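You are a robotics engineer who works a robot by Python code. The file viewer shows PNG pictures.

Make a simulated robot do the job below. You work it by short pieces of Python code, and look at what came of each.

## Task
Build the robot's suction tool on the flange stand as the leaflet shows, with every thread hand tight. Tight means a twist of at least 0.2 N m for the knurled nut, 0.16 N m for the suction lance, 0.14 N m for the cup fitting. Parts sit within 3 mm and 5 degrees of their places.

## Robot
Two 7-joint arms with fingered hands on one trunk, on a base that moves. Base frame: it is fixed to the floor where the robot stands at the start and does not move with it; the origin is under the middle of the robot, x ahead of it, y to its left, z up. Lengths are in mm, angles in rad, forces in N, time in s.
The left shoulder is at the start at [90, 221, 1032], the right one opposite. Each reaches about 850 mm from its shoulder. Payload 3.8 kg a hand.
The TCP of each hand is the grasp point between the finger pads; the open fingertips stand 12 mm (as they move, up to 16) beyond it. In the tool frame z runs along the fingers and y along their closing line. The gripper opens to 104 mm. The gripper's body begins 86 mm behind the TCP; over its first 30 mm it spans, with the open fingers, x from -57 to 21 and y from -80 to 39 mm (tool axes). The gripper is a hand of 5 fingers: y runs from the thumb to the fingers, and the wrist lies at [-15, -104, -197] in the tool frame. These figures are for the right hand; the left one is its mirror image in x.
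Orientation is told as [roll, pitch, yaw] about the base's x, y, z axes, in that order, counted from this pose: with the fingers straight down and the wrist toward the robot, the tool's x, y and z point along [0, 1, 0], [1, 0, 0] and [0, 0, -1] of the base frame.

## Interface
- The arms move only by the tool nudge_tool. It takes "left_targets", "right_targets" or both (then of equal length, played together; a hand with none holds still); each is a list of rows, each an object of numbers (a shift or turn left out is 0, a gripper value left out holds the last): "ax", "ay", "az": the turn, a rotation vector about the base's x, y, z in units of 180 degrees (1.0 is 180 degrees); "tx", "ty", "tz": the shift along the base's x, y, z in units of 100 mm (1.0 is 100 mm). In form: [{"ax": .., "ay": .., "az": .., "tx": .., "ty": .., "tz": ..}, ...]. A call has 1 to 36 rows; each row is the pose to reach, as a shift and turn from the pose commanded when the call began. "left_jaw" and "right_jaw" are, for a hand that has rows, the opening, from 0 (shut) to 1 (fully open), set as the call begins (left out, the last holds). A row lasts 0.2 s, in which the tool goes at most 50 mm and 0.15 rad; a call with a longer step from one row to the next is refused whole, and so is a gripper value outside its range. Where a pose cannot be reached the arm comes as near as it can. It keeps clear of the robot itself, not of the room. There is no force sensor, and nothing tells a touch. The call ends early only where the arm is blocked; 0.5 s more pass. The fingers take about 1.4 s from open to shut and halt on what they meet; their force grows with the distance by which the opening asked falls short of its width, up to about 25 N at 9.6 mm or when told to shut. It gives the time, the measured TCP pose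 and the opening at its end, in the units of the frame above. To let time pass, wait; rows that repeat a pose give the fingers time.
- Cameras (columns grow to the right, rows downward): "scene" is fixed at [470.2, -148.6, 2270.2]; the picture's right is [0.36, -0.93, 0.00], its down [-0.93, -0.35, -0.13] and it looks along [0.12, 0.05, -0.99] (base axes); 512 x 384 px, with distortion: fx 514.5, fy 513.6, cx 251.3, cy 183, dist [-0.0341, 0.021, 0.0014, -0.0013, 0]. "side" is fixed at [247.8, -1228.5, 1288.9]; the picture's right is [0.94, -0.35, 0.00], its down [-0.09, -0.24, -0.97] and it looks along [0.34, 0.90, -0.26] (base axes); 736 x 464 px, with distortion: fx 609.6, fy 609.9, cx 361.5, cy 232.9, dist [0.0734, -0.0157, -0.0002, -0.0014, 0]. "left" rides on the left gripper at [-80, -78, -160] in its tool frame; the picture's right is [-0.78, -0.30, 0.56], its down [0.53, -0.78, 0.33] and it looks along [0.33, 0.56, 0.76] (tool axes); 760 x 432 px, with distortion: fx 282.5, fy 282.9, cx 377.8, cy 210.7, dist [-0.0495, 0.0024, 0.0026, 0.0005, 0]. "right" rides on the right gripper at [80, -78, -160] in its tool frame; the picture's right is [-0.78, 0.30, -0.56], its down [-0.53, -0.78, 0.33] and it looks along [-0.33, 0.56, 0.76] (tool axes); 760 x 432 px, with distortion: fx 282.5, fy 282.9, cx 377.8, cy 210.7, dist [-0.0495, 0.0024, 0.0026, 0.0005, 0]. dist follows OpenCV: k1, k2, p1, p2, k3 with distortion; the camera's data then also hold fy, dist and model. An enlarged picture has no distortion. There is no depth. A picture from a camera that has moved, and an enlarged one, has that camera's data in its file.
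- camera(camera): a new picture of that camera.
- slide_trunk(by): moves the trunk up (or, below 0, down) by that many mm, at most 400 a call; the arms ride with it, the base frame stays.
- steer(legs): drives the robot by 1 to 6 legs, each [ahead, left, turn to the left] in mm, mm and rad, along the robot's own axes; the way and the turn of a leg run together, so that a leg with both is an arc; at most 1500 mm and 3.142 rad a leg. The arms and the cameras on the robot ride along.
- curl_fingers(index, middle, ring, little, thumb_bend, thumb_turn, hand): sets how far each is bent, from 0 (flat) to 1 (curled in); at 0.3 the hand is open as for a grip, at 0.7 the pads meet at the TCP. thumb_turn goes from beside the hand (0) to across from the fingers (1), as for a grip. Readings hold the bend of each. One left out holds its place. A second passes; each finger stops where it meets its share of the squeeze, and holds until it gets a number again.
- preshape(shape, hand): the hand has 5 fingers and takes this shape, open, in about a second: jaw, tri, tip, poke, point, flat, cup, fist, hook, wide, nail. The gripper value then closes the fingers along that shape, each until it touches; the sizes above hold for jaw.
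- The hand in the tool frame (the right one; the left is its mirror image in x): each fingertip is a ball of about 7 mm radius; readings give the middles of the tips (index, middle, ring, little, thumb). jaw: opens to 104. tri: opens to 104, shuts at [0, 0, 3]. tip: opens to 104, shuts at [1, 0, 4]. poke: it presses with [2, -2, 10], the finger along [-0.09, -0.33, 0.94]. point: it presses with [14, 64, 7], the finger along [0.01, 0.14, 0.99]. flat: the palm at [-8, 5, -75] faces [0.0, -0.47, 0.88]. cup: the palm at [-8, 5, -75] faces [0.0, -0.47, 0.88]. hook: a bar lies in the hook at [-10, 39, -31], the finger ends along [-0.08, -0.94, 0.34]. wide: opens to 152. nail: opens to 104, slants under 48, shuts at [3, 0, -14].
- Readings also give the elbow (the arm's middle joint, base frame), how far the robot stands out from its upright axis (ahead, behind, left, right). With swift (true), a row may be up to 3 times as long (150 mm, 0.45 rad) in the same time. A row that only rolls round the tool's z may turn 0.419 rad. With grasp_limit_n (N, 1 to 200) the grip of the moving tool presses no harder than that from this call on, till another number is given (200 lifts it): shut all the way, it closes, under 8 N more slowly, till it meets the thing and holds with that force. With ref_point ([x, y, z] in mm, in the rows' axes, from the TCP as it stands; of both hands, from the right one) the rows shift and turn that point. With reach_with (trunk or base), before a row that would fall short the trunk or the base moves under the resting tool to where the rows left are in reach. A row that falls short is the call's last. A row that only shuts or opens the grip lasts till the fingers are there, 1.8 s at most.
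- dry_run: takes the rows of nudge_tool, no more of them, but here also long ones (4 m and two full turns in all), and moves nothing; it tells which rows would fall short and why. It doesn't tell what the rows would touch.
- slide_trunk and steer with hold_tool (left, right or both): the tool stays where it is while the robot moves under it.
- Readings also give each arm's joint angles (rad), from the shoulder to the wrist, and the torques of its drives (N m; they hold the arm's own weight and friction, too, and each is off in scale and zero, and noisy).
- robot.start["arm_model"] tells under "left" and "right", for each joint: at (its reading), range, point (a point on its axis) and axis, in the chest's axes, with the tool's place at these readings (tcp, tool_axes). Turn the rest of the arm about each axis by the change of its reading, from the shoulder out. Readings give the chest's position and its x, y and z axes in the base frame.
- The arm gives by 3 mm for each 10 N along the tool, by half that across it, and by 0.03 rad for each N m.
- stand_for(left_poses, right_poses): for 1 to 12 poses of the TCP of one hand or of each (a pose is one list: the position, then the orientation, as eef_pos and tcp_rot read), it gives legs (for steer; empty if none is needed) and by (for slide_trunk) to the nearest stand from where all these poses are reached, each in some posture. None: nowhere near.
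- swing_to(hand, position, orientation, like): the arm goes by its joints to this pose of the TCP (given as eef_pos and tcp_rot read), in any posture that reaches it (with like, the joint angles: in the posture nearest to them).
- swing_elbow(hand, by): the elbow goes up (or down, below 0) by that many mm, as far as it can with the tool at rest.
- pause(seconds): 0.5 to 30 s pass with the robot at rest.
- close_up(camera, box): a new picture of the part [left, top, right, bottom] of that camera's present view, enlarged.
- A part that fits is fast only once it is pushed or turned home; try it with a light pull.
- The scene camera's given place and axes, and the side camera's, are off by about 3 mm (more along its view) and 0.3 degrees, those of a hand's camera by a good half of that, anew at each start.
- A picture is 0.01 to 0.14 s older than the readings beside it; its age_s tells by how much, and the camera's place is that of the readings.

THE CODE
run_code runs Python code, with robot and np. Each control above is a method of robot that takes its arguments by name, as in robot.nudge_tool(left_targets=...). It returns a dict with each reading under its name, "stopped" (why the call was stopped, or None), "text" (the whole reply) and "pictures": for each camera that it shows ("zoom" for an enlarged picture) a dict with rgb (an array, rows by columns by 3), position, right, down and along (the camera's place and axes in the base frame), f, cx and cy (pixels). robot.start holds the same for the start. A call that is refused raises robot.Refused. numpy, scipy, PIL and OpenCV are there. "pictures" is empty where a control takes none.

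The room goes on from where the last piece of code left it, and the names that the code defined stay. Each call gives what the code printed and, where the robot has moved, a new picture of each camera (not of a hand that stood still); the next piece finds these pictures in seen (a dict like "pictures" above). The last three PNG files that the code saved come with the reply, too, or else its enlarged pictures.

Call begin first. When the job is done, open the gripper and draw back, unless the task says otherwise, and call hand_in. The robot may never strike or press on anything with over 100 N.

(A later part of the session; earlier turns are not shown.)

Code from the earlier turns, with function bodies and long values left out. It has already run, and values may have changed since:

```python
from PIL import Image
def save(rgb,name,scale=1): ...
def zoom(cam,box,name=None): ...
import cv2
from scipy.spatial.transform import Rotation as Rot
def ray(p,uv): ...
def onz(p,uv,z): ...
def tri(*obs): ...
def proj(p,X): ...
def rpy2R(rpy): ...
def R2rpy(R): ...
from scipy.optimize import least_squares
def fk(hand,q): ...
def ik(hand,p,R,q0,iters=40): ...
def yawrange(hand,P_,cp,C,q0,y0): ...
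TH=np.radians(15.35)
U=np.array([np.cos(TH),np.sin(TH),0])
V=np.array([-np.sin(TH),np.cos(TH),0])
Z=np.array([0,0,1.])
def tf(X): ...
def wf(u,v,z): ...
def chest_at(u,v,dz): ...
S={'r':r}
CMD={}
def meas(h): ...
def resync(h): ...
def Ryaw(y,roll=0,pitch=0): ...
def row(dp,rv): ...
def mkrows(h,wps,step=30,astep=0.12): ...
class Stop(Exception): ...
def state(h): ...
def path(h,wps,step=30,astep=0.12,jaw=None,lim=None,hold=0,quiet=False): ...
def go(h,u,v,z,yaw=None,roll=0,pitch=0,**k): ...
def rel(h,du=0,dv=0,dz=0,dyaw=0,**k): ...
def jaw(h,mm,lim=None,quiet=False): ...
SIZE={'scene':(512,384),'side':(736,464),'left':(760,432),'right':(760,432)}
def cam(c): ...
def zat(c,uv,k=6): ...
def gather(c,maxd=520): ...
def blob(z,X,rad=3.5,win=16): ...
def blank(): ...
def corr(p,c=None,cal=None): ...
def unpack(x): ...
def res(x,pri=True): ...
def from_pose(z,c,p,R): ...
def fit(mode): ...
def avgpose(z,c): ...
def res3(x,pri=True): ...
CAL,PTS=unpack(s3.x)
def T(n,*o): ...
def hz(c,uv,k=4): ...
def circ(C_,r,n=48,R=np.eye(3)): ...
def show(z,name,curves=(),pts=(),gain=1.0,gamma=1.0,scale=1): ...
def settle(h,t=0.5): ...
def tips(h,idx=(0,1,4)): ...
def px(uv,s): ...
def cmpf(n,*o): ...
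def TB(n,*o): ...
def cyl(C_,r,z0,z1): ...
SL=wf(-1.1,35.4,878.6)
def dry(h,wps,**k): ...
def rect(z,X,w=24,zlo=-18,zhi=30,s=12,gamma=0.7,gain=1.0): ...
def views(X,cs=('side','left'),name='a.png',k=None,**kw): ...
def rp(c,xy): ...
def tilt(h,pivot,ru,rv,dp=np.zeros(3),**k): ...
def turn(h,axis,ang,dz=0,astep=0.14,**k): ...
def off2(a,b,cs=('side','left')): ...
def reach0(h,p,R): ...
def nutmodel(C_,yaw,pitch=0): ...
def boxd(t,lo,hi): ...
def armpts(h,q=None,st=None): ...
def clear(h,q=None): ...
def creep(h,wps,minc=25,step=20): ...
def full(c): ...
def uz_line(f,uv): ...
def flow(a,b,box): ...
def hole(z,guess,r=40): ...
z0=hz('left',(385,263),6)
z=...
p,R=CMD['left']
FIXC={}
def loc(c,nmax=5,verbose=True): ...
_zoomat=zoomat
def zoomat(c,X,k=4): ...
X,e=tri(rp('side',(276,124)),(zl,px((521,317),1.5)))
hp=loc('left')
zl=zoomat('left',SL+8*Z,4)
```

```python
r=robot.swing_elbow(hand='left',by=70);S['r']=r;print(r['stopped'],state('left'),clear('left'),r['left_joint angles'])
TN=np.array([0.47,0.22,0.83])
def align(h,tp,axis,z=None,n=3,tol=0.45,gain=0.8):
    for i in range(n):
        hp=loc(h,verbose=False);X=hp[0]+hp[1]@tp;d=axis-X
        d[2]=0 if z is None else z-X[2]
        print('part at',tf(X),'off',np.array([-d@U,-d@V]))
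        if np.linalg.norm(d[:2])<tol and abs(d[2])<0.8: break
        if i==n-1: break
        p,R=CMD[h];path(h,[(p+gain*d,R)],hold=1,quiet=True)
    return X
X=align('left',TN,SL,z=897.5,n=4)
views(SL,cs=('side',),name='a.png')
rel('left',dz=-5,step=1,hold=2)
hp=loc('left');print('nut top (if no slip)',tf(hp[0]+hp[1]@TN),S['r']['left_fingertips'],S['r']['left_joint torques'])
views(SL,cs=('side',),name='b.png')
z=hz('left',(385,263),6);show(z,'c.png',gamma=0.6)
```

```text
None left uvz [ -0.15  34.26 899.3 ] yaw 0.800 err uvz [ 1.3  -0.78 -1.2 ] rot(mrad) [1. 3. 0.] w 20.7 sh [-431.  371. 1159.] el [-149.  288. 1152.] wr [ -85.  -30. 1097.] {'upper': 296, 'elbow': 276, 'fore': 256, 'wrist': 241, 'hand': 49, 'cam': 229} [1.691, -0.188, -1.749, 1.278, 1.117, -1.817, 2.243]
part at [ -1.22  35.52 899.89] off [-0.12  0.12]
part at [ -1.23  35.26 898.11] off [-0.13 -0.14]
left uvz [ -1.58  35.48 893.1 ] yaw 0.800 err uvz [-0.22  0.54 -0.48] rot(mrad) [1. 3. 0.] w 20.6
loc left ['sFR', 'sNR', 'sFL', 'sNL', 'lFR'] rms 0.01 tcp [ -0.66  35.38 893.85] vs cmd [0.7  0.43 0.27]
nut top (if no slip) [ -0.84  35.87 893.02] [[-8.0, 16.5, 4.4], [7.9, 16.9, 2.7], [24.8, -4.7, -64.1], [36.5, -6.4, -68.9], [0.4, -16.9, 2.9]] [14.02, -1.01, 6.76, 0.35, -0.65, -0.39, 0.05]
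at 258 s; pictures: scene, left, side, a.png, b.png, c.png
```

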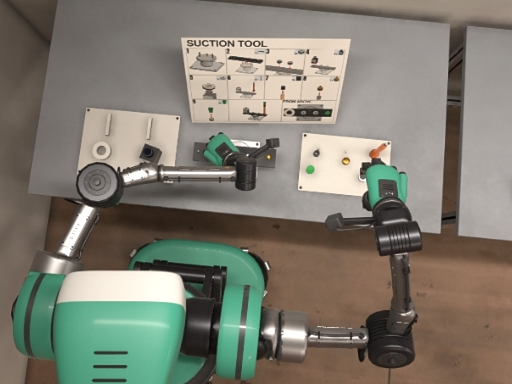

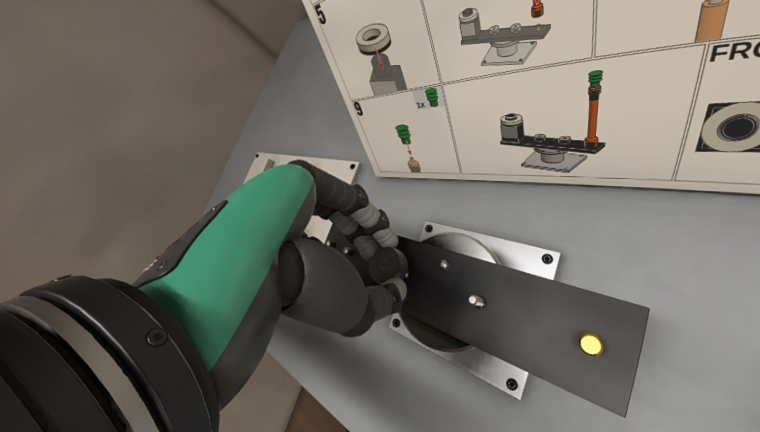

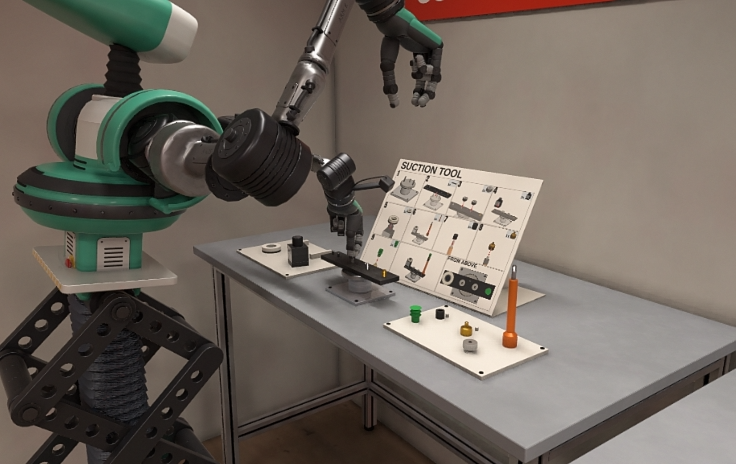

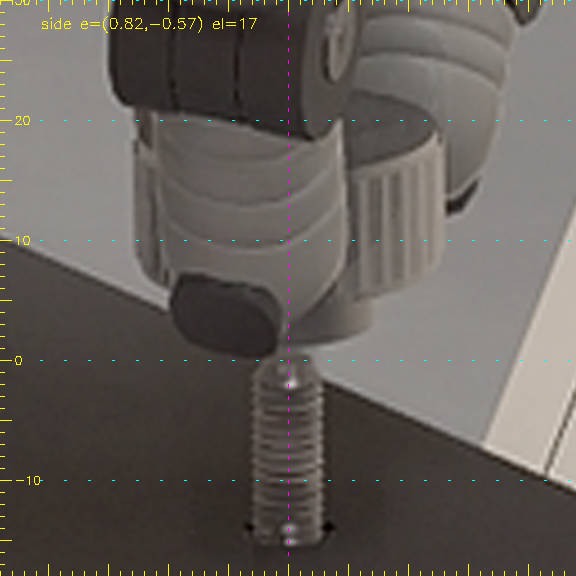

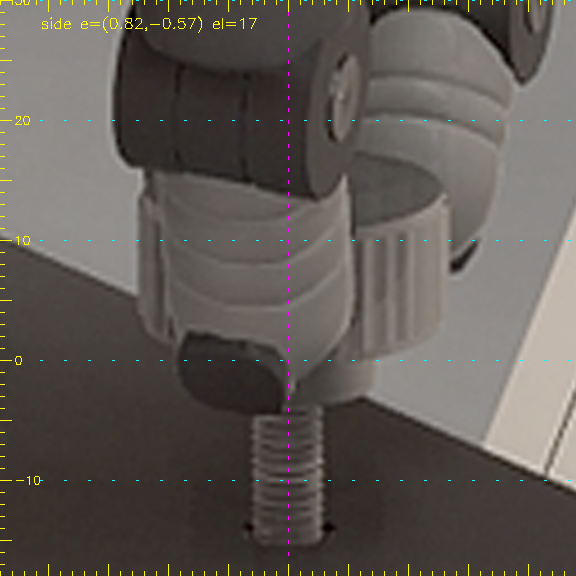

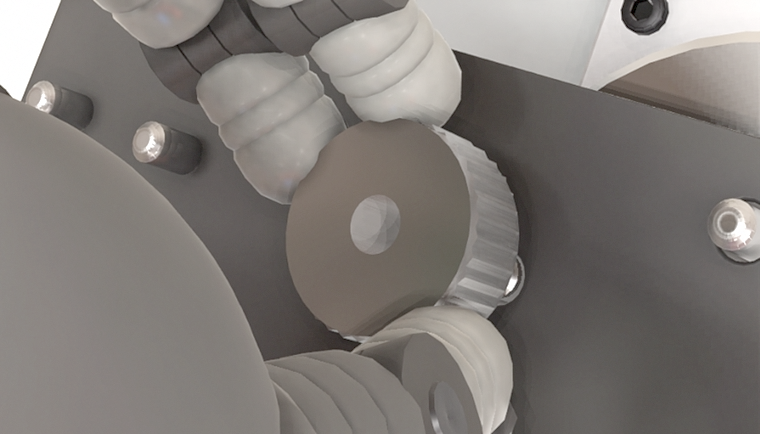

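```python
def strip(ims,name): Image.fromarray(np.hstack(ims)).save(name)
def sideim(X,w=18,zlo=-18,zhi=24,s=10,c='side',k=6):
    z=zoomat(c,np.array(X)+(zlo+zhi)/2*Z,k);return rect(z,X,w=w,zlo=zlo,zhi=zhi,s=s)[0]
ims=[];hs=[]
for i in range(3):
    rel('left',dz=-1.5,step=1,hold=1,quiet=True)
    hp=loc('left');print(S['r']['left_joint torques'],[S['r']['left_fingertips'][k] for k in(0,1,4)])
    ims.append(sideim(SL));z=hz('left',(385,263),6);hs.append(z['rgb'][60:380,230:560])
strip(ims,'a.png');strip([(255*(h/255.)**0.6).astype(np.uint8) for h in hs],'b.png')
```

```text
loc left ['sFR', 'sNR', 'sFL', 'sNL', 'lFR'] rms 0.01 tcp [ -1.45  35.06 892.29] vs cmd [-0.1   0.12  0.2 ]
[14.21, -0.96, 6.35, 0.3, -0.5, -0.42, 0.1] [[-8.0, 16.5, 4.4], [8.9, 17.0, 3.4], [0.0, -18.4, 3.1]]
loc left ['sFR', 'sNR', 'sFL', 'sNL', 'lFR'] rms 0.02 tcp [ -1.1   34.91 890.55] vs cmd [ 0.26 -0.04 -0.04]
[13.83, -1.27, 6.32, 1.0, -0.58, -0.42, 0.09] [[-9.0, 17.4, 4.0], [9.2, 17.0, 4.0], [-0.6, -17.2, 2.8]]
loc left ['sFR', 'sNR', 'sFL', 'sNL', 'lFR'] rms 0.02 tcp [ -0.85  34.78 889.72] vs cmd [ 0.5  -0.17  0.64]
[13.97, -1.12, 5.67, 0.34, -0.63, -0.36, 0.13] [[-8.2, 17.3, 3.6], [9.1, 16.1, 2.8], [-0.2, -18.1, 3.2]]
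at 261 s; pictures: scene, left, side, a.png, b.png
```

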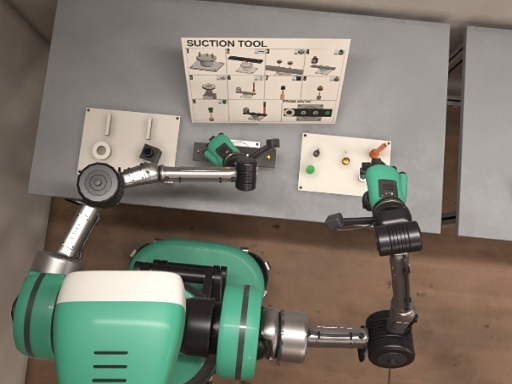

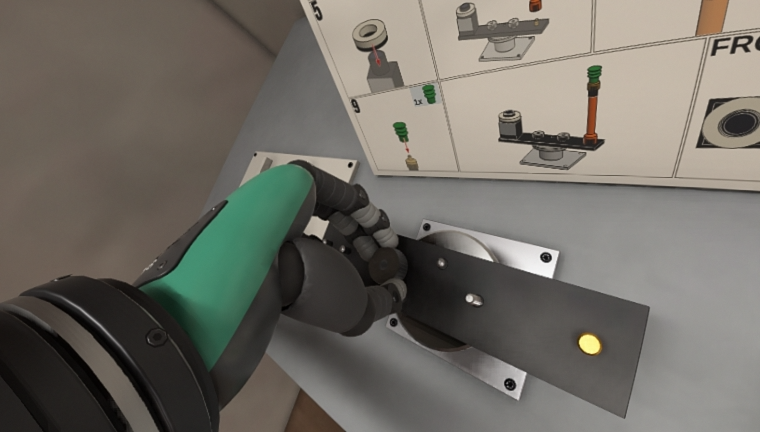

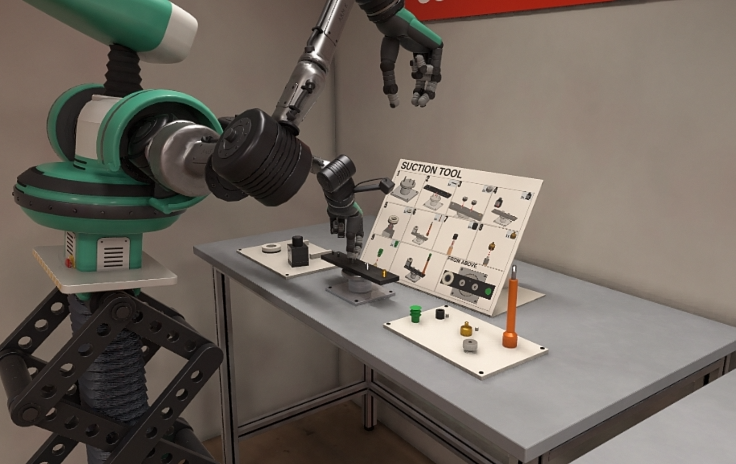

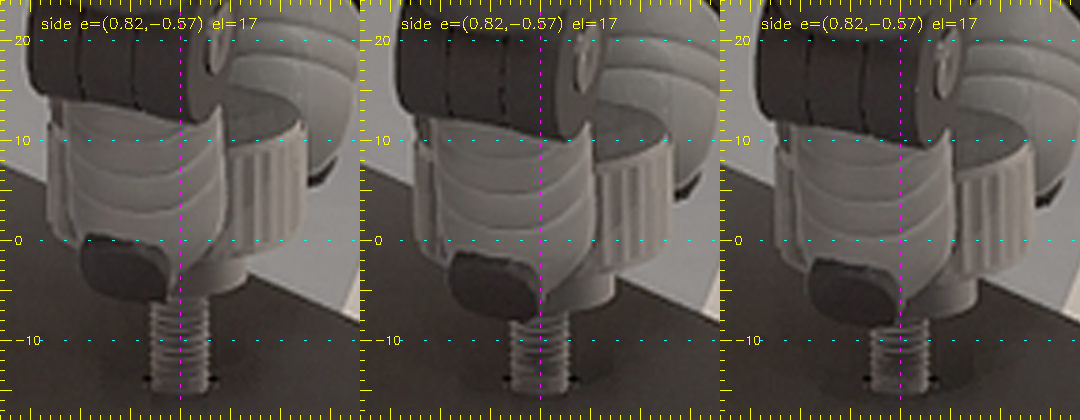

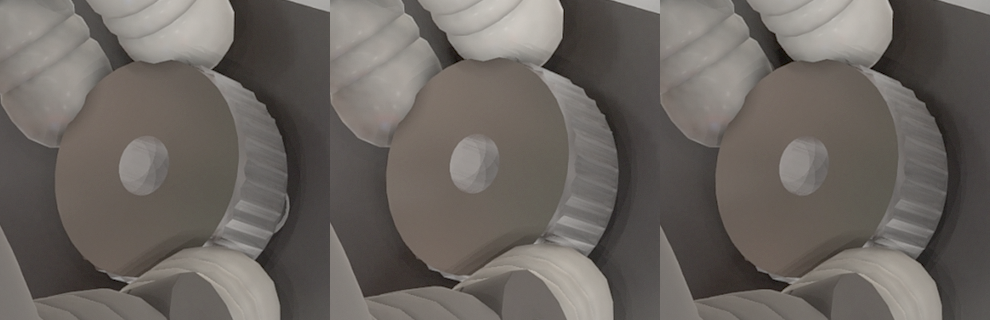

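```python
ims=[];hs=[]
for i in range(3):
    rel('left',dz=-1.7,step=1,hold=1,quiet=True)
    hp=loc('left');print(S['r']['left_joint torques'],[S['r']['left_fingertips'][k] for k in(0,1,4)])
    ims.append(sideim(SL));z=hz('left',(385,263),6);hs.append(z['rgb'][60:380,230:560])
strip(ims,'a.png');strip([(255*(h/255.)**0.6).astype(np.uint8) for h in hs],'b.png')
```

```text
loc left ['sFR', 'sNR', 'sFL', 'sNL', 'lFR'] rms 0.03 tcp [ -1.07  35.29 887.5 ] vs cmd [0.28 0.35 0.11]
[14.04, -0.23, 5.83, 0.07, -0.67, -0.54, 0.08] [[-8.7, 16.8, 4.1], [9.1, 17.3, 3.7], [-0.2, -18.1, 3.2]]
loc left ['sFR', 'sNR', 'sFL', 'sNL', 'lFR'] rms 0.02 tcp [ -1.    34.74 886.47] vs cmd [ 0.35 -0.21  0.79]
[14.28, -0.16, 5.71, 0.21, -0.77, -0.35, 0.11] [[-8.2, 16.4, 5.3], [9.1, 17.2, 3.4], [-0.2, -18.1, 3.2]]
loc left ['sFR', 'sNR', 'sFL', 'sNL', 'lFR'] rms 0.02 tcp [ -0.82  35.24 884.91] vs cmd [0.53 0.29 0.92]
[12.34, 0.6, 5.0, 0.47, -0.45, -0.4, -0.02] [[-9.2, 17.6, 4.0], [9.1, 17.2, 3.4], [-0.2, -18.1, 3.2]]
at 264 s; pictures: scene, left, side, a.png, b.png
```

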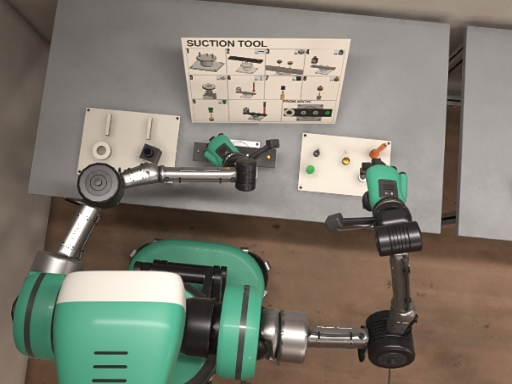

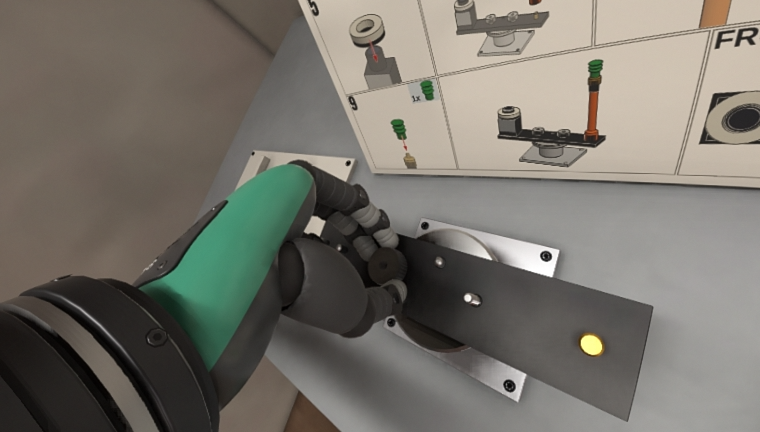

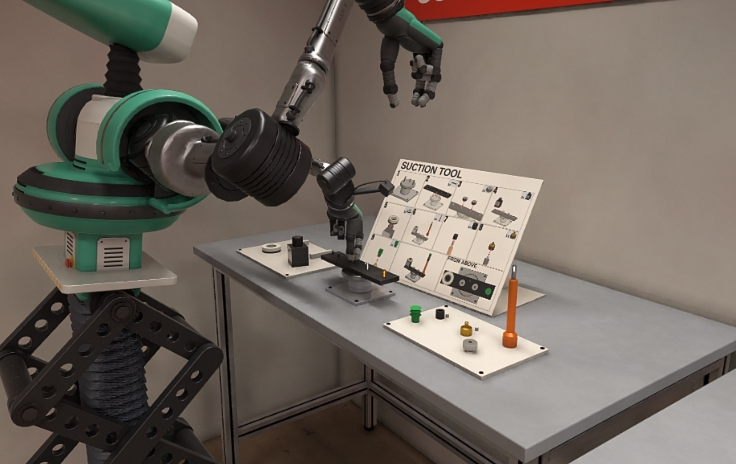

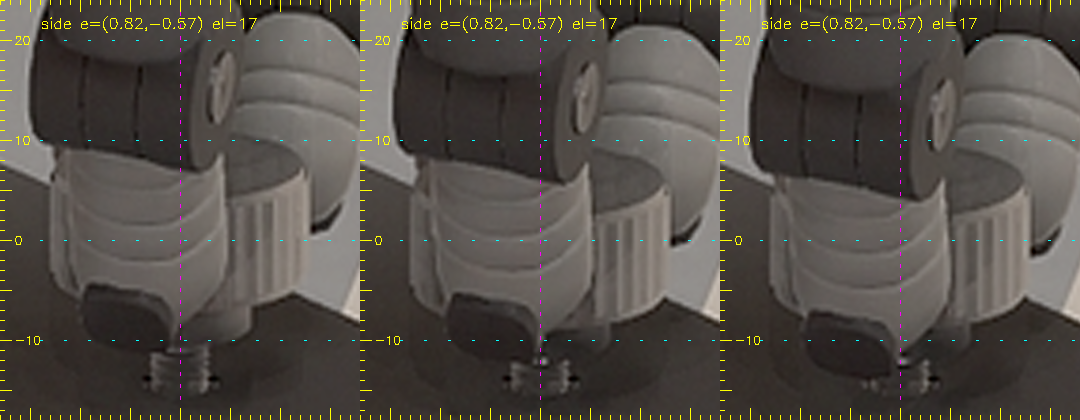

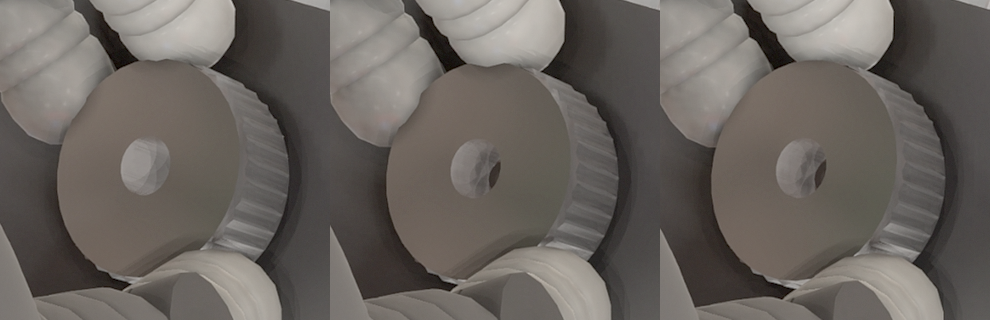

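```python
AX=SL-0.35*U-0.1*V
def tq(h): return np.array(S['r'][h+'_joint torques'])
ims=[];hs=[]
for i in range(3):
    turn('left',AX,-0.93,dz=-0.15,hold=1)
    print(tq('left'),[S['r']['left_fingertips'][k] for k in(0,1,4)],clear('left'),S['r']['left_joint angles'])
    ims.append(sideim(SL));z=hz('left',(385,263),6);hs.append(z['rgb'][60:380,230:560])
strip(ims,'a.png');strip([(255*(h/255.)**0.6).astype(np.uint8) for h in hs],'b.png')
```

```text
left uvz [ -1.67  33.64 883.3 ] yaw -0.129 err uvz [ 0.01 -1.37 -0.53] rot(mrad) [ 3. -2.  1.] w 18.9
[13.55 -0.38  6.8   0.93 -0.58 -0.1   0.03] [[-9.2, 17.6, 4.0], [9.0, 17.3, 3.8], [-0.2, -18.1, 3.2]] sh [-431.  371. 1159.] el [-140.  387. 1125.] wr [-105.   62. 1081.] {'upper': 269, 'elbow': 249, 'fore': 241, 'wrist': 226, 'hand': 33, 'cam': 213} [1.593, 0.155, -1.691, 1.696, 0.798, -1.388, 1.527]
left uvz [ -1.32  35.31 883.7 ] yaw -1.060 err uvz [ 0.5  -0.    0.02] rot(mrad) [ 0. -7.  0.] w 20.2
[13.86 -0.36  8.03  0.57 -0.17  0.8   0.09] [[-9.2, 17.6, 4.0], [6.7, 16.8, 4.3], [0.2, -18.8, 2.9]] sh [-431.  371. 1159.] el [-147.  441. 1132.] wr [ -42.  133. 1080.] {'upper': 277, 'elbow': 257, 'fore': 240, 'wrist': 225, 'hand': 33, 'cam': 212} [1.618, 0.34, -1.703, 1.66, 1.246, -0.803, 0.38]
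left uvz [ -1.25  37.05 883.8 ] yaw -1.990 err uvz [0.41 1.45 0.27] rot(mrad) [-9.  6.  0.] w 20.9
[16.11 -0.53  7.24  1.69  0.74  0.62  0.03] [[-8.2, 18.3, 3.7], [6.7, 16.8, 4.3], [-1.1, -18.2, 3.0]] sh [-431.  371. 1159.] el [-143.  389. 1100.] wr [  55.  127. 1080.] {'upper': 245, 'elbow': 225, 'fore': 239, 'wrist': 224, 'hand': 33, 'cam': 213} [1.489, 0.161, -1.496, 1.175, 1.939, -1.19, -1.103]
at 271 s; pictures: scene, left, side, a.png, b.png
```

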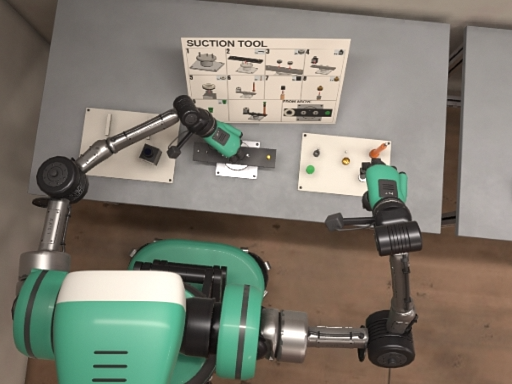

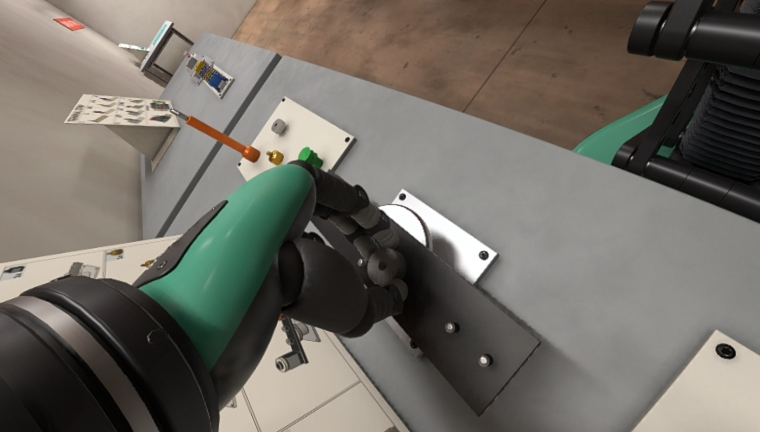

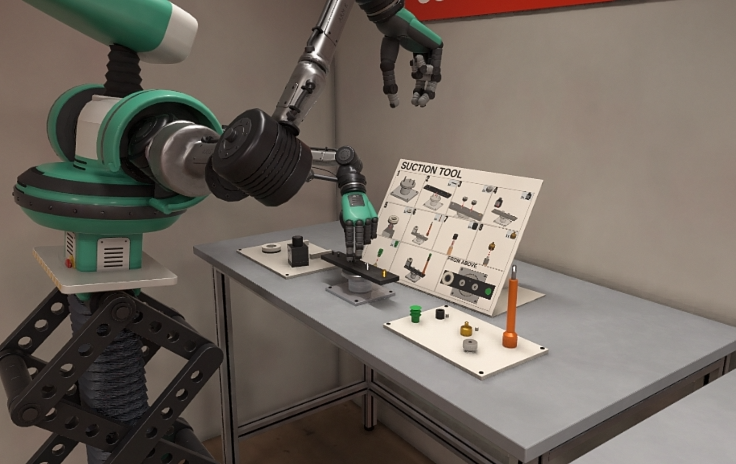

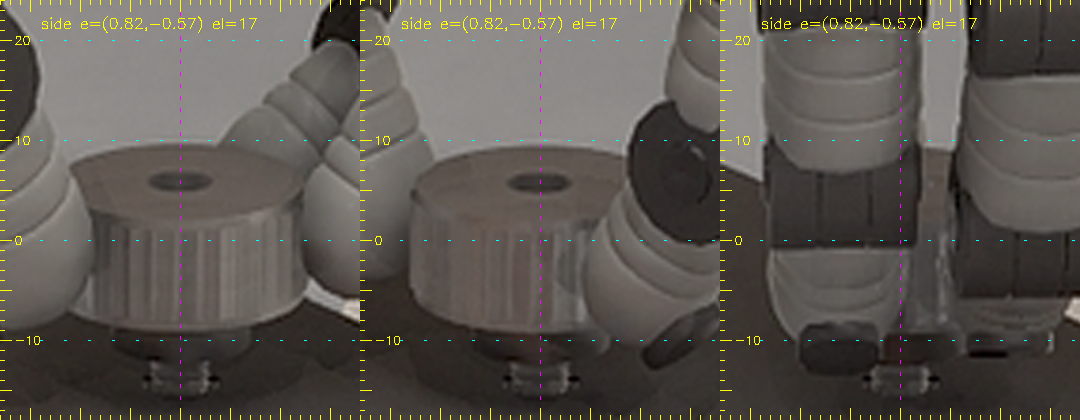

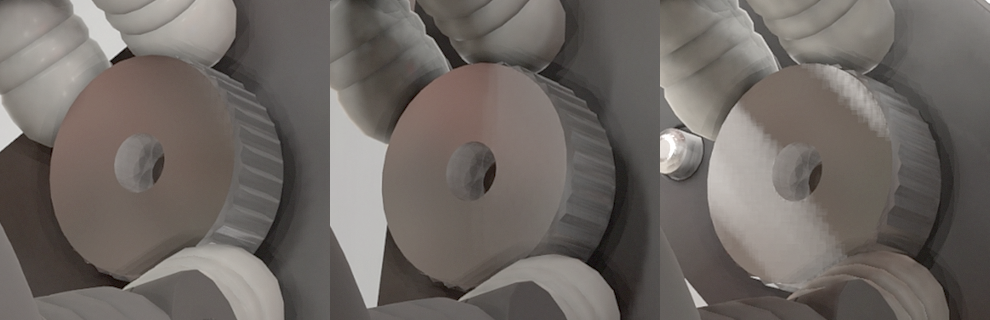

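```python
def nut_top(X,guess):
    z=zoomat('side',X+3*Z,6);im,info=rect(z,X,w=18,zlo=-18,zhi=24,s=10);g=rect(z,X,w=18,zlo=-18,zhi=24,s=10,gamma=1)[0].astype(float)[:,:,1]
    g[:,180]=(g[:,179]+g[:,181])/2
    g=cv2.medianBlur(g.astype(np.float32),5)
    prof=g[:,165:196].mean(1)-0.5*(g[:,125:142].mean(1)+g[:,219:236].mean(1))
    y0=int((24-(guess-X[2]))*10);seg=prof[y0-22:y0+22];w=np.clip(-seg-0.4*(-seg).max(),0,None)
    y=(w*np.arange(y0-22,y0+22)).sum()/w.sum()
    return X[2]+24-y/10,im
def setaxis(h,ax,z,yaw,ty=-0.3):
    R=Ryaw(yaw);p=np.array([ax[0],ax[1],z])+R@np.array([0,ty,0]);return p,R
def back(h,ax,z,yaw0,ty=-0.3,**k):
    y=R2rpy(CMD[h][1])[2]-TH;y=(y-yaw0+4.5)%(2*np.pi)-4.5+yaw0 if h=='left' else (y-yaw0+4.5)%(2*np.pi)-4.5+yaw0
    n=max(1,int(np.ceil(abs(yaw0-y)/0.14)))
    return path(h,[setaxis(h,ax,z,y+(yaw0-y)*i/n,ty) for i in range(1,n+1)],astep=0.16,**k)
ztop=884.4;ims=[]
for i in range(3):
    jaw('left',38,quiet=True)
    back('left',AX,max(ztop+0.5,881.7),-0.1,quiet=True)
    ztop,im=nut_top(SL,ztop-0.3);ims.append(im);print('top',round(ztop,2))
    back('left',AX,max(ztop+0.5,881.7),0.8,quiet=True)
    jaw('left',17,lim=12,quiet=True)
    turn('left',AX,-2.8,dz=-0.6,hold=1);print(tq('left'),[S['r']['left_fingertips'][k] for k in(0,1,4)],S['r']['clock'])
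strip(ims,'a.png')
```

```text
top 884.06
left uvz [  0.13  34.91 885.9 ] yaw -1.997 err uvz [ 1.45 -0.66  1.94] rot(mrad) [-10.   3.   3.] w 17.4
[15.84 -1.23  5.73  1.7   0.34  0.48 -0.04] [[-8.9, 16.0, 4.6], [9.7, 16.2, 4.6], [-0.3, -18.3, 3.6]] 283.9
top 883.67
left uvz [ -1.05  35.13 884.  ] yaw -1.999 err uvz [ 0.27 -0.44  0.43] rot(mrad) [-5.  2.  1.] w 19.8
[15.83 -1.79  6.72  1.39  0.52  0.45  0.03] [[-8.5, 15.7, 4.1], [8.3, 15.9, 3.1], [-0.1, -17.7, 3.2]] 296.6
top 883.23
left uvz [  0.22  35.61 883.2 ] yaw -2.006 err uvz [1.54 0.04 0.07] rot(mrad) [-11.  -5.  -6.] w 19.8
[16.07 -0.41  6.7   0.62  0.18  0.65 -0.1 ] [[-8.7, 15.8, 4.1], [9.8, 16.2, 2.6], [-0.5, -17.0, 3.5]] 309.3
at 309 s; pictures: scene, side, a.png
```

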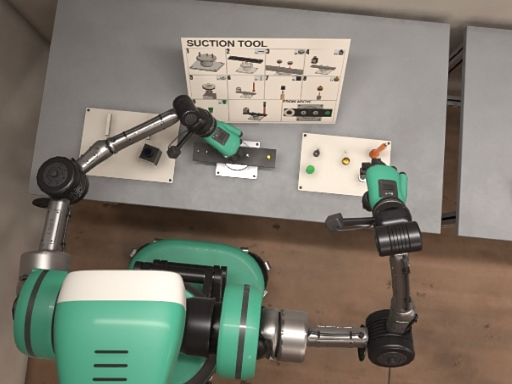

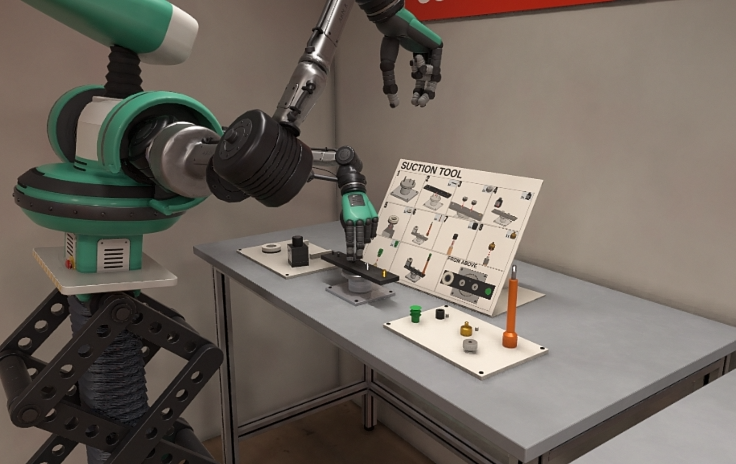

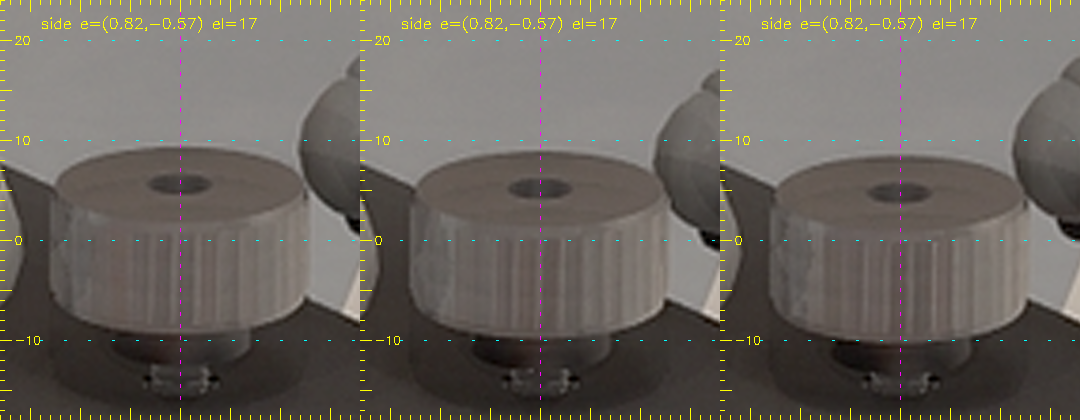

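```python
def cycle(h,X,ax,zmin,y0,ang,ylook,op=17,lim=12,wide=38,topf=None,zoff=0.5):
    global ztop
    jaw(h,wide,quiet=True)
    back(h,ax,max(ztop+zoff,zmin),ylook,quiet=True)
    old=ztop;ztop,im=(topf or nut_top)(X,ztop-0.3)
    back(h,ax,max(ztop+zoff,zmin),y0,quiet=True)
    jaw(h,op,lim=lim,quiet=True)
    turn(h,ax,-ang,dz=-0.4,hold=1,quiet=True)
    print('top before stroke',round(ztop,2),'d',round(ztop-old,2),'|',state(h),tq(h)[4:],[S['r'][h+'_fingertips'][k] for k in(0,1,4)])
    return im,ztop-old
ims=[]
for i in range(9):
    im,d=cycle('left',SL,AX,881.7,0.8,2.8,-0.1);ims.append(im[80:,20:340])
    if d>-0.12: break
strip(ims[-4:],'a.png')
```

```text
top before stroke 882.76 d -0.47 | left uvz [  0.54  36.04 883.3 ] yaw -2.001 err uvz [1.87 0.47 0.44] rot(mrad) [-7. -1. -1.] w 20.9 [0.42 0.49 0.  ] [[-8.9, 16.9, 4.0], [7.7, 15.6, 2.7], [-0.4, -17.1, 1.8]]
top before stroke 882.36 d -0.4 | left uvz [ -0.28  36.06 882.2 ] yaw -2.007 err uvz [ 1.04  0.49 -0.26] rot(mrad) [-4. -2. -7.] w 19.2 [0.31 0.06 0.02] [[-8.4, 16.1, 3.8], [8.7, 16.5, 2.1], [0.0, -18.4, 3.2]]
top before stroke 881.93 d -0.43 | left uvz [ -0.27  35.33 882.7 ] yaw -2.003 err uvz [ 1.05 -0.24  0.67] rot(mrad) [-7.  2. -3.] w 20.3 [0.19 0.17 0.06] [[-9.2, 16.6, 3.0], [9.0, 16.1, 4.1], [0.9, -16.7, 2.3]]
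top before stroke 881.52 d -0.4 | left uvz [  0.54  36.77 881.4 ] yaw -2.003 err uvz [ 1.86  1.2  -0.22] rot(mrad) [-8.  5. -3.] w 22.0 [0.69 0.78 0.08] [[-8.9, 17.1, 3.4], [8.1, 16.2, 3.1], [0.4, -16.8, 1.8]]
top before stroke 881.12 d -0.41 | left uvz [ -0.85  36.63 881.6 ] yaw -2.005 err uvz [0.48 1.06 0.3 ] rot(mrad) [-7. -1. -5.] w 20.0 [ 0.43  0.45 -0.05] [[-9.3, 17.2, 4.0], [9.1, 15.8, 2.7], [0.4, -17.4, 3.3]]
top before stroke 880.71 d -0.41 | left uvz [  0.04  36.08 882.  ] yaw -1.998 err uvz [1.36 0.5  0.7 ] rot(mrad) [-5.  2.  2.] w 20.6 [ 0.44 -0.07 -0.13] [[-9.0, 17.1, 3.9], [9.0, 13.9, 3.1], [-1.6, -16.5, 2.6]]
top before stroke 880.52 d -0.19 | left uvz [  0.68  35.79 881.  ] yaw -1.998 err uvz [ 2.01  0.22 -0.3 ] rot(mrad) [-4.  1.  2.] w 19.9 [ 0.35 -0.16  0.13] [[-9.1, 16.4, 3.6], [9.4, 15.3, 3.1], [0.1, -17.0, 2.7]]
top before stroke 880.51 d -0.01 | left uvz [  0.04  35.35 880.6 ] yaw -2.005 err uvz [ 1.37 -0.22 -0.7 ] rot(mrad) [-8.  2. -5.] w 19.3 [ 0.34 -0.01  0.07] [[-9.0, 17.3, 3.6], [9.9, 15.7, 3.6], [-0.9, -18.3, 2.8]]
at 410 s; pictures: scene, side, a.png
```

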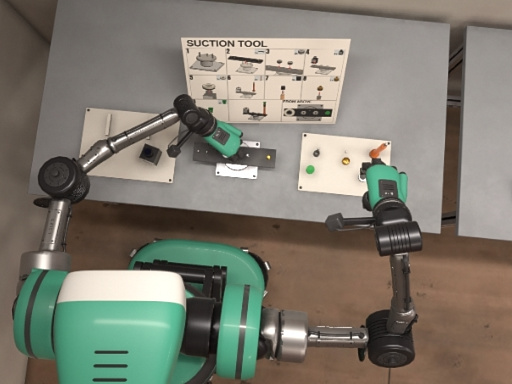

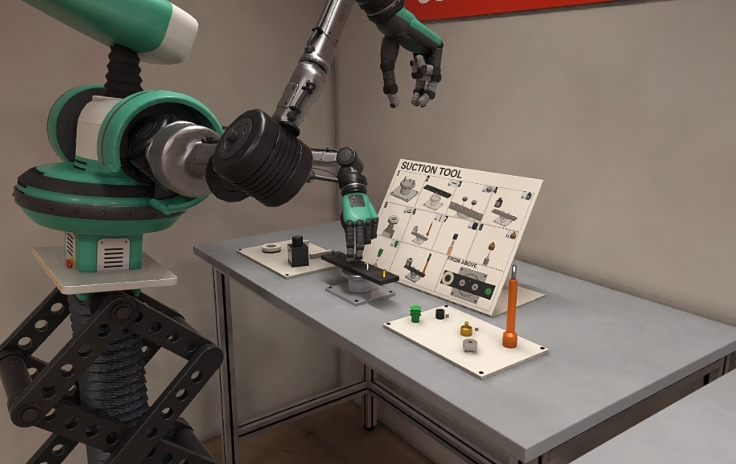

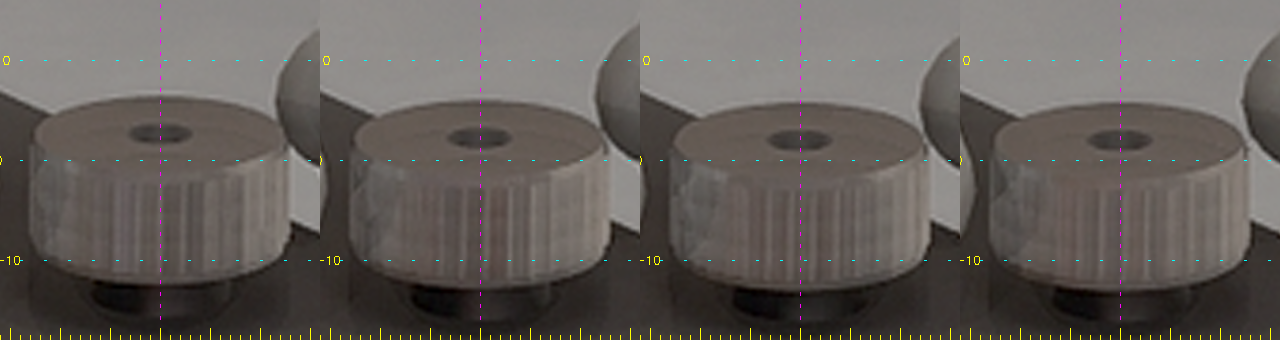

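```python
def wrench(h,dtau,q=None):
    st=S['r'];C=np.array(st['chest axes']).T;p,R,pts=fk(h,st[h+'_joint angles'])
    J=np.array([np.r_[C@np.cross(a,p-o)/1000,C@a] for o,a in pts])
    w=np.array([1/0.6,1/0.6,1/0.5,1/0.4,1/0.12,1/0.12,1/0.04])
    A=J*w[:,None];pri=np.diag([1/8,1/8,1/8,1/0.15,1/0.15,1/1.0])
    return np.linalg.lstsq(np.vstack([A,pri]),np.r_[dtau*w,np.zeros(6)],rcond=None)[0]
def probe(h,ax,n,da):
    out=[]
    for i in range(n):
        turn(h,ax,-da,quiet=True,astep=0.1);out.append(tq(h))
    return np.array(out)
jaw('left',38,quiet=True)
back('left',AX,881.5,0.3,quiet=True)
base=probe('left',AX,6,0.2)
back('left',AX,881.5,0.3,quiet=True)
jaw('left',0,lim=200)
load=probe('left',AX,6,0.2);print(state('left'),S['r']['left_fingertips'])
print(base[:,4:],load[:,4:]);print((load-base).mean(0),wrench('left',(load-base)[1:].mean(0)))
z=hz('left',(385,263),5);show(z,'b.png',gamma=0.6)
jaw('left',38,quiet=True)
back('left',AX,881.5,-0.1,quiet=True)
ztop,im=nut_top(SL,880.4);print(ztop);strip([im],'a.png')
```

```text
left uvz [ -0.16  36.13 881.5 ] yaw 0.299 err uvz [1.58 0.92 0.  ] rot(mrad) [ 5.  1. -1.] w 15.4 [[-9.0, 14.1, 4.7], [8.7, 13.0, 2.4], [24.6, -8.0, -63.9], [36.4, -7.9, -68.0], [-0.2, -18.5, 3.2]]
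left uvz [  5.62  32.26 883.7 ] yaw -0.903 err uvz [ 7.26 -3.27  2.2 ] rot(mrad) [-7. -8. -3.] w 1.9 [[-6.6, 11.4, 4.9], [10.4, 8.0, 3.4], [24.9, -3.3, -66.5], [35.9, -6.4, -71.1], [8.5, 5.6, -4.5]]
[[-0.79 -0.07  0.03]
 [-0.71  0.17  0.03]
 [-0.69  0.13  0.03]
 [-0.51  0.41  0.08]
 [-0.38  0.54  0.04]
 [-0.4   0.65  0.11]] [[-1.5   0.43  0.18]
 [-1.64  0.75  0.09]
 [-1.45  1.12  0.05]
 [-1.35  0.68 -0.12]
 [ 0.91 -0.2  -0.05]
 [ 1.06 -1.05 -0.2 ]]
[ 0.41  0.52  0.14  0.52 -0.08 -0.02 -0.06] [-2.08  1.36  1.59 -0.01 -0.06 -0.11]
880.4556802787351
at 434 s; pictures: scene, left, side, b.png, a.png
```

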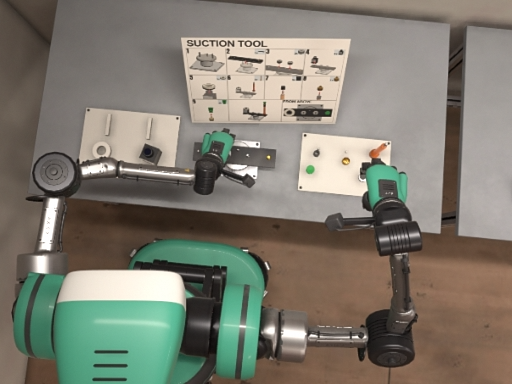

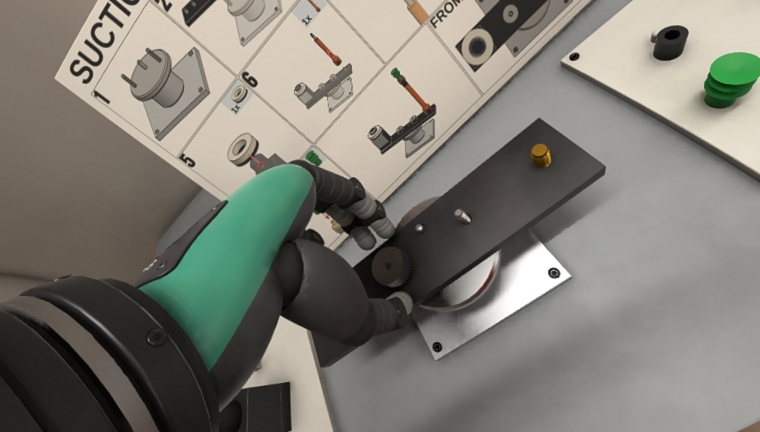

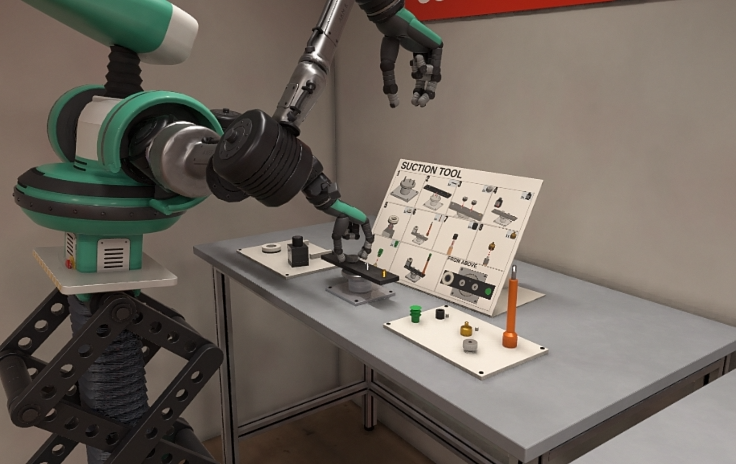

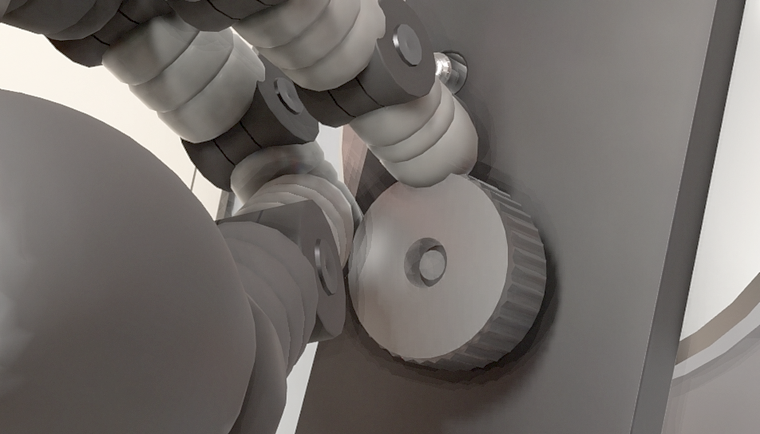

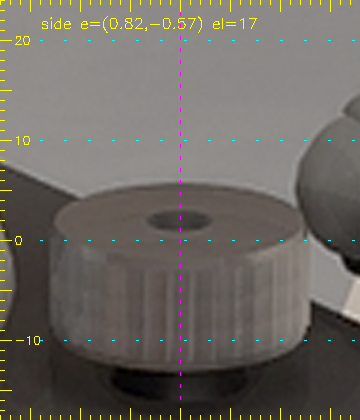

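```python
def tqavg(h,n=3):
    a=[tq(h)]
    for i in range(n-1):
        S['r']=robot.nudge_tool(**{h+'_targets':[{}]});a.append(tq(h))
    return np.mean(a,0)
def jac(h):
    st=S['r'];C=np.array(st['chest axes']).T;p,R,pts=fk(h,st[h+'_joint angles'])
    return np.array([np.r_[C@np.cross(a,p-o)/1000,C@a] for o,a in pts])
def wr2(J,dtau):
    w=np.array([1/0.6,1/0.6,1/0.5,1/0.4,1/0.1,1/0.1,1/0.03])
    A=J*w[:,None];pri=np.diag([1/8,1/8,1/8,1/0.08,1/0.08,1/1.0])
    x=np.linalg.lstsq(np.vstack([A,pri]),np.r_[dtau*w,np.zeros(6)],rcond=None)[0]
    return x
def probe(h,ax,n,da,nr=3):
    out=[]
    for i in range(n):
        turn(h,ax,-da,quiet=True,astep=0.1);out.append((tqavg(h,nr),jac(h),[S['r'][h+'_fingertips'][k] for k in(0,1,4)],S['r'][h+'_grip_width']))
    return out
def report(base,load):
    for b,l in zip(base,load): print('dtau',(l[0]-b[0])[4:],'wrench',wr2(l[1],l[0]-b[0]),l[2],l[3])
back('left',AX,881.3,0.0,quiet=True)
base=probe('left',AX,6,0.12)
back('left',AX,881.3,0.0,quiet=True)
jaw('left',15,lim=200)
load=probe('left',AX,6,0.12);print(state('left'));report(base,load)
z=hz('left',(385,263),5);show(z,'b.png',gamma=0.6)
jaw('left',38,quiet=True)
back('left',AX,881.5,-0.1,quiet=True)
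ztop,im=nut_top(SL,880.4);print(ztop)
```

```text
left uvz [ -1.17  37.34 880.6 ] yaw -0.005 err uvz [ 0.58  2.04 -0.7 ] rot(mrad) [-2. -6. -5.] w 21.2 [[-8.9, 16.4, 4.3], [8.5, 14.2, 2.5], [25.3, -7.9, -61.1], [36.4, -8.0, -66.6], [-0.8, -17.5, 2.2]]
left uvz [  0.24  37.58 881.9 ] yaw -0.721 err uvz [1.91 2.08 0.6 ] rot(mrad) [-5. -7. -1.] w 19.2
dtau [-0.47  0.1  -0.08] wrench [ 2.04  0.13  0.61  0.    0.   -0.14] [[-8.9, 16.4, 4.3], [9.6, 14.2, 3.2], [-1.2, -18.2, 2.9]] 18.3
dtau [-0.41  0.54 -0.04] wrench [ 2.56 -1.79  0.39  0.    0.02 -0.17] [[-8.1, 15.2, 4.9], [9.6, 14.2, 3.2], [-0.4, -17.7, 3.2]] 19.6
dtau [-0.23  0.76 -0.01] wrench [ 0.88 -2.56  1.84 -0.01  0.01 -0.17] [[-7.9, 17.1, 3.9], [9.1, 12.5, 2.7], [-0.4, -17.7, 3.2]] 19.6
dtau [-0.28  0.26 -0.1 ] wrench [ 1.46 -0.84  0.02  0.01 -0.01 -0.16] [[-8.2, 15.8, 3.2], [8.6, 14.5, 2.9], [-1.0, -18.8, 3.0]] 19.6
dtau [-0.18  0.12 -0.1 ] wrench [ 1.   -0.03  0.83  0.    0.02 -0.13] [[-8.2, 15.8, 3.2], [8.6, 14.5, 2.9], [-2.0, -17.8, 3.3]] 19.6
dtau [0.25 0.69 0.02] wrench [-0.72 -3.14 -0.1   0.   -0.01 -0.12] [[-7.2, 17.8, 3.9], [9.1, 12.7, 3.8], [2.7, -17.5, 2.1]] 19.2
880.4799297282634
at 459 s; pictures: scene, side, b.png
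```

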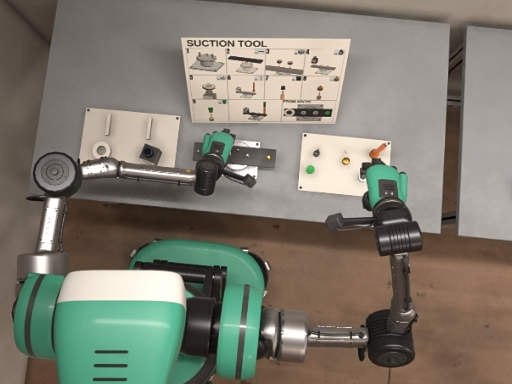

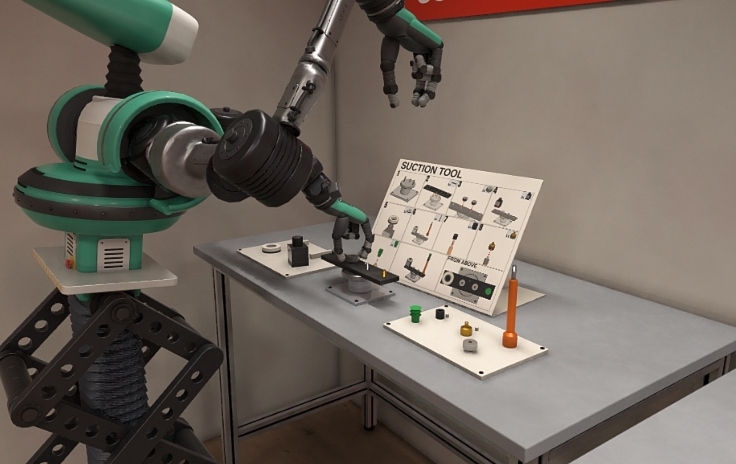

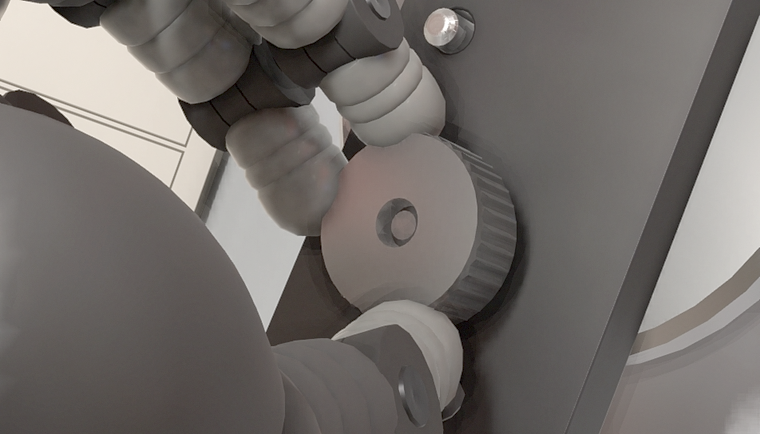

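```python
def centre(h,X,z,yaw,tx=0,ty=-0.3):
    back(h,X,z,yaw,quiet=True)
    for i in range(3):
        hp=loc(h,verbose=False);want=np.array([X[0],X[1],z])+Ryaw(yaw)@np.array([tx,ty,0]);d=want-hp[0]
        if np.linalg.norm(d)<0.6 or i==2: break
        p,R=CMD[h];path(h,[(p+0.8*d,R)],quiet=True)
    print('centred, left over',np.array([d@U,d@V,d[2]]))
    return X+(CMD[h][0]-hp[0])*[1,1,0]
ax=centre('left',SL,881.0,0.0)
c0=CMD['left'];zk0=zoomat('left',SL,6)
base=probe('left',ax,4,0.1)
turn('left',ax,0.5,quiet=True);turn('left',ax,-0.1,quiet=True)
jaw('left',5,lim=200)
load=probe('left',ax,4,0.1,nr=2);print(state('left'));report(base,load)
z=hz('left',(385,263),5);show(z,'b.png',gamma=0.6)
jaw('left',38,quiet=True)
path('left',[c0],quiet=True)
ztop,im=nut_top(SL,880.4);print(ztop)
loc('left');zk1=zoomat('left',SL,6)
strip([(255*(q['rgb'][40:400,200:600]/255.)**0.6).astype(np.uint8) for q in(zk0,zk1)],'a.png')
```

```text
centred, left over [-0.16  0.38 -0.03]
left uvz [ -1.13  34.11 879.1 ] yaw 0.000 err uvz [ 2.32  0.64 -0.13] rot(mrad) [1. 1. 0.] w 18.3 [[-9.2, 15.1, 3.4], [7.5, 15.8, 4.5], [24.9, -5.2, -65.2], [37.0, -5.0, -70.1], [-1.3, -17.5, 3.6]]
left uvz [ -2.71  33.62 879.5 ] yaw -0.397 err uvz [0.87 0.06 0.27] rot(mrad) [-1. -3.  3.] w 17.9
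dtau [-0.98  0.31  0.06] wrench [ 2.92 -0.85  4.17  0.01 -0.01 -0.06] [[-8.3, 15.8, 2.5], [10.0, 15.3, 3.4], [-2.6, -16.7, 1.7]] 18.7
dtau [-0.66  0.4   0.05] wrench [ 1.46 -1.41  4.08  0.03 -0.01 -0.06] [[-8.6, 15.9, 2.6], [10.0, 15.3, 3.4], [-3.1, -15.8, 1.4]] 19.3
dtau [-0.39 -0.26 -0.19] wrench [ 0.15  1.75  2.33  0.02 -0.01 -0.18] [[-8.0, 13.8, 3.5], [9.2, 16.3, 2.8], [-2.6, -15.7, 2.4]] 18.4
dtau [-0.87 -0.5  -0.24] wrench [ 1.77  3.56  3.87 -0.   -0.01 -0.2 ] [[-8.0, 13.8, 3.5], [9.2, 16.3, 2.8], [-2.3, -15.4, 2.2]] 17.9
880.4545940885549
loc left ['sNR', 'sNL', 'rFL'] rms 0.02 tcp [ -0.88  34.74 879.95] vs cmd [2.56 1.27 0.73]
at 477 s; pictures: scene, left, side, b.png, a.png
```

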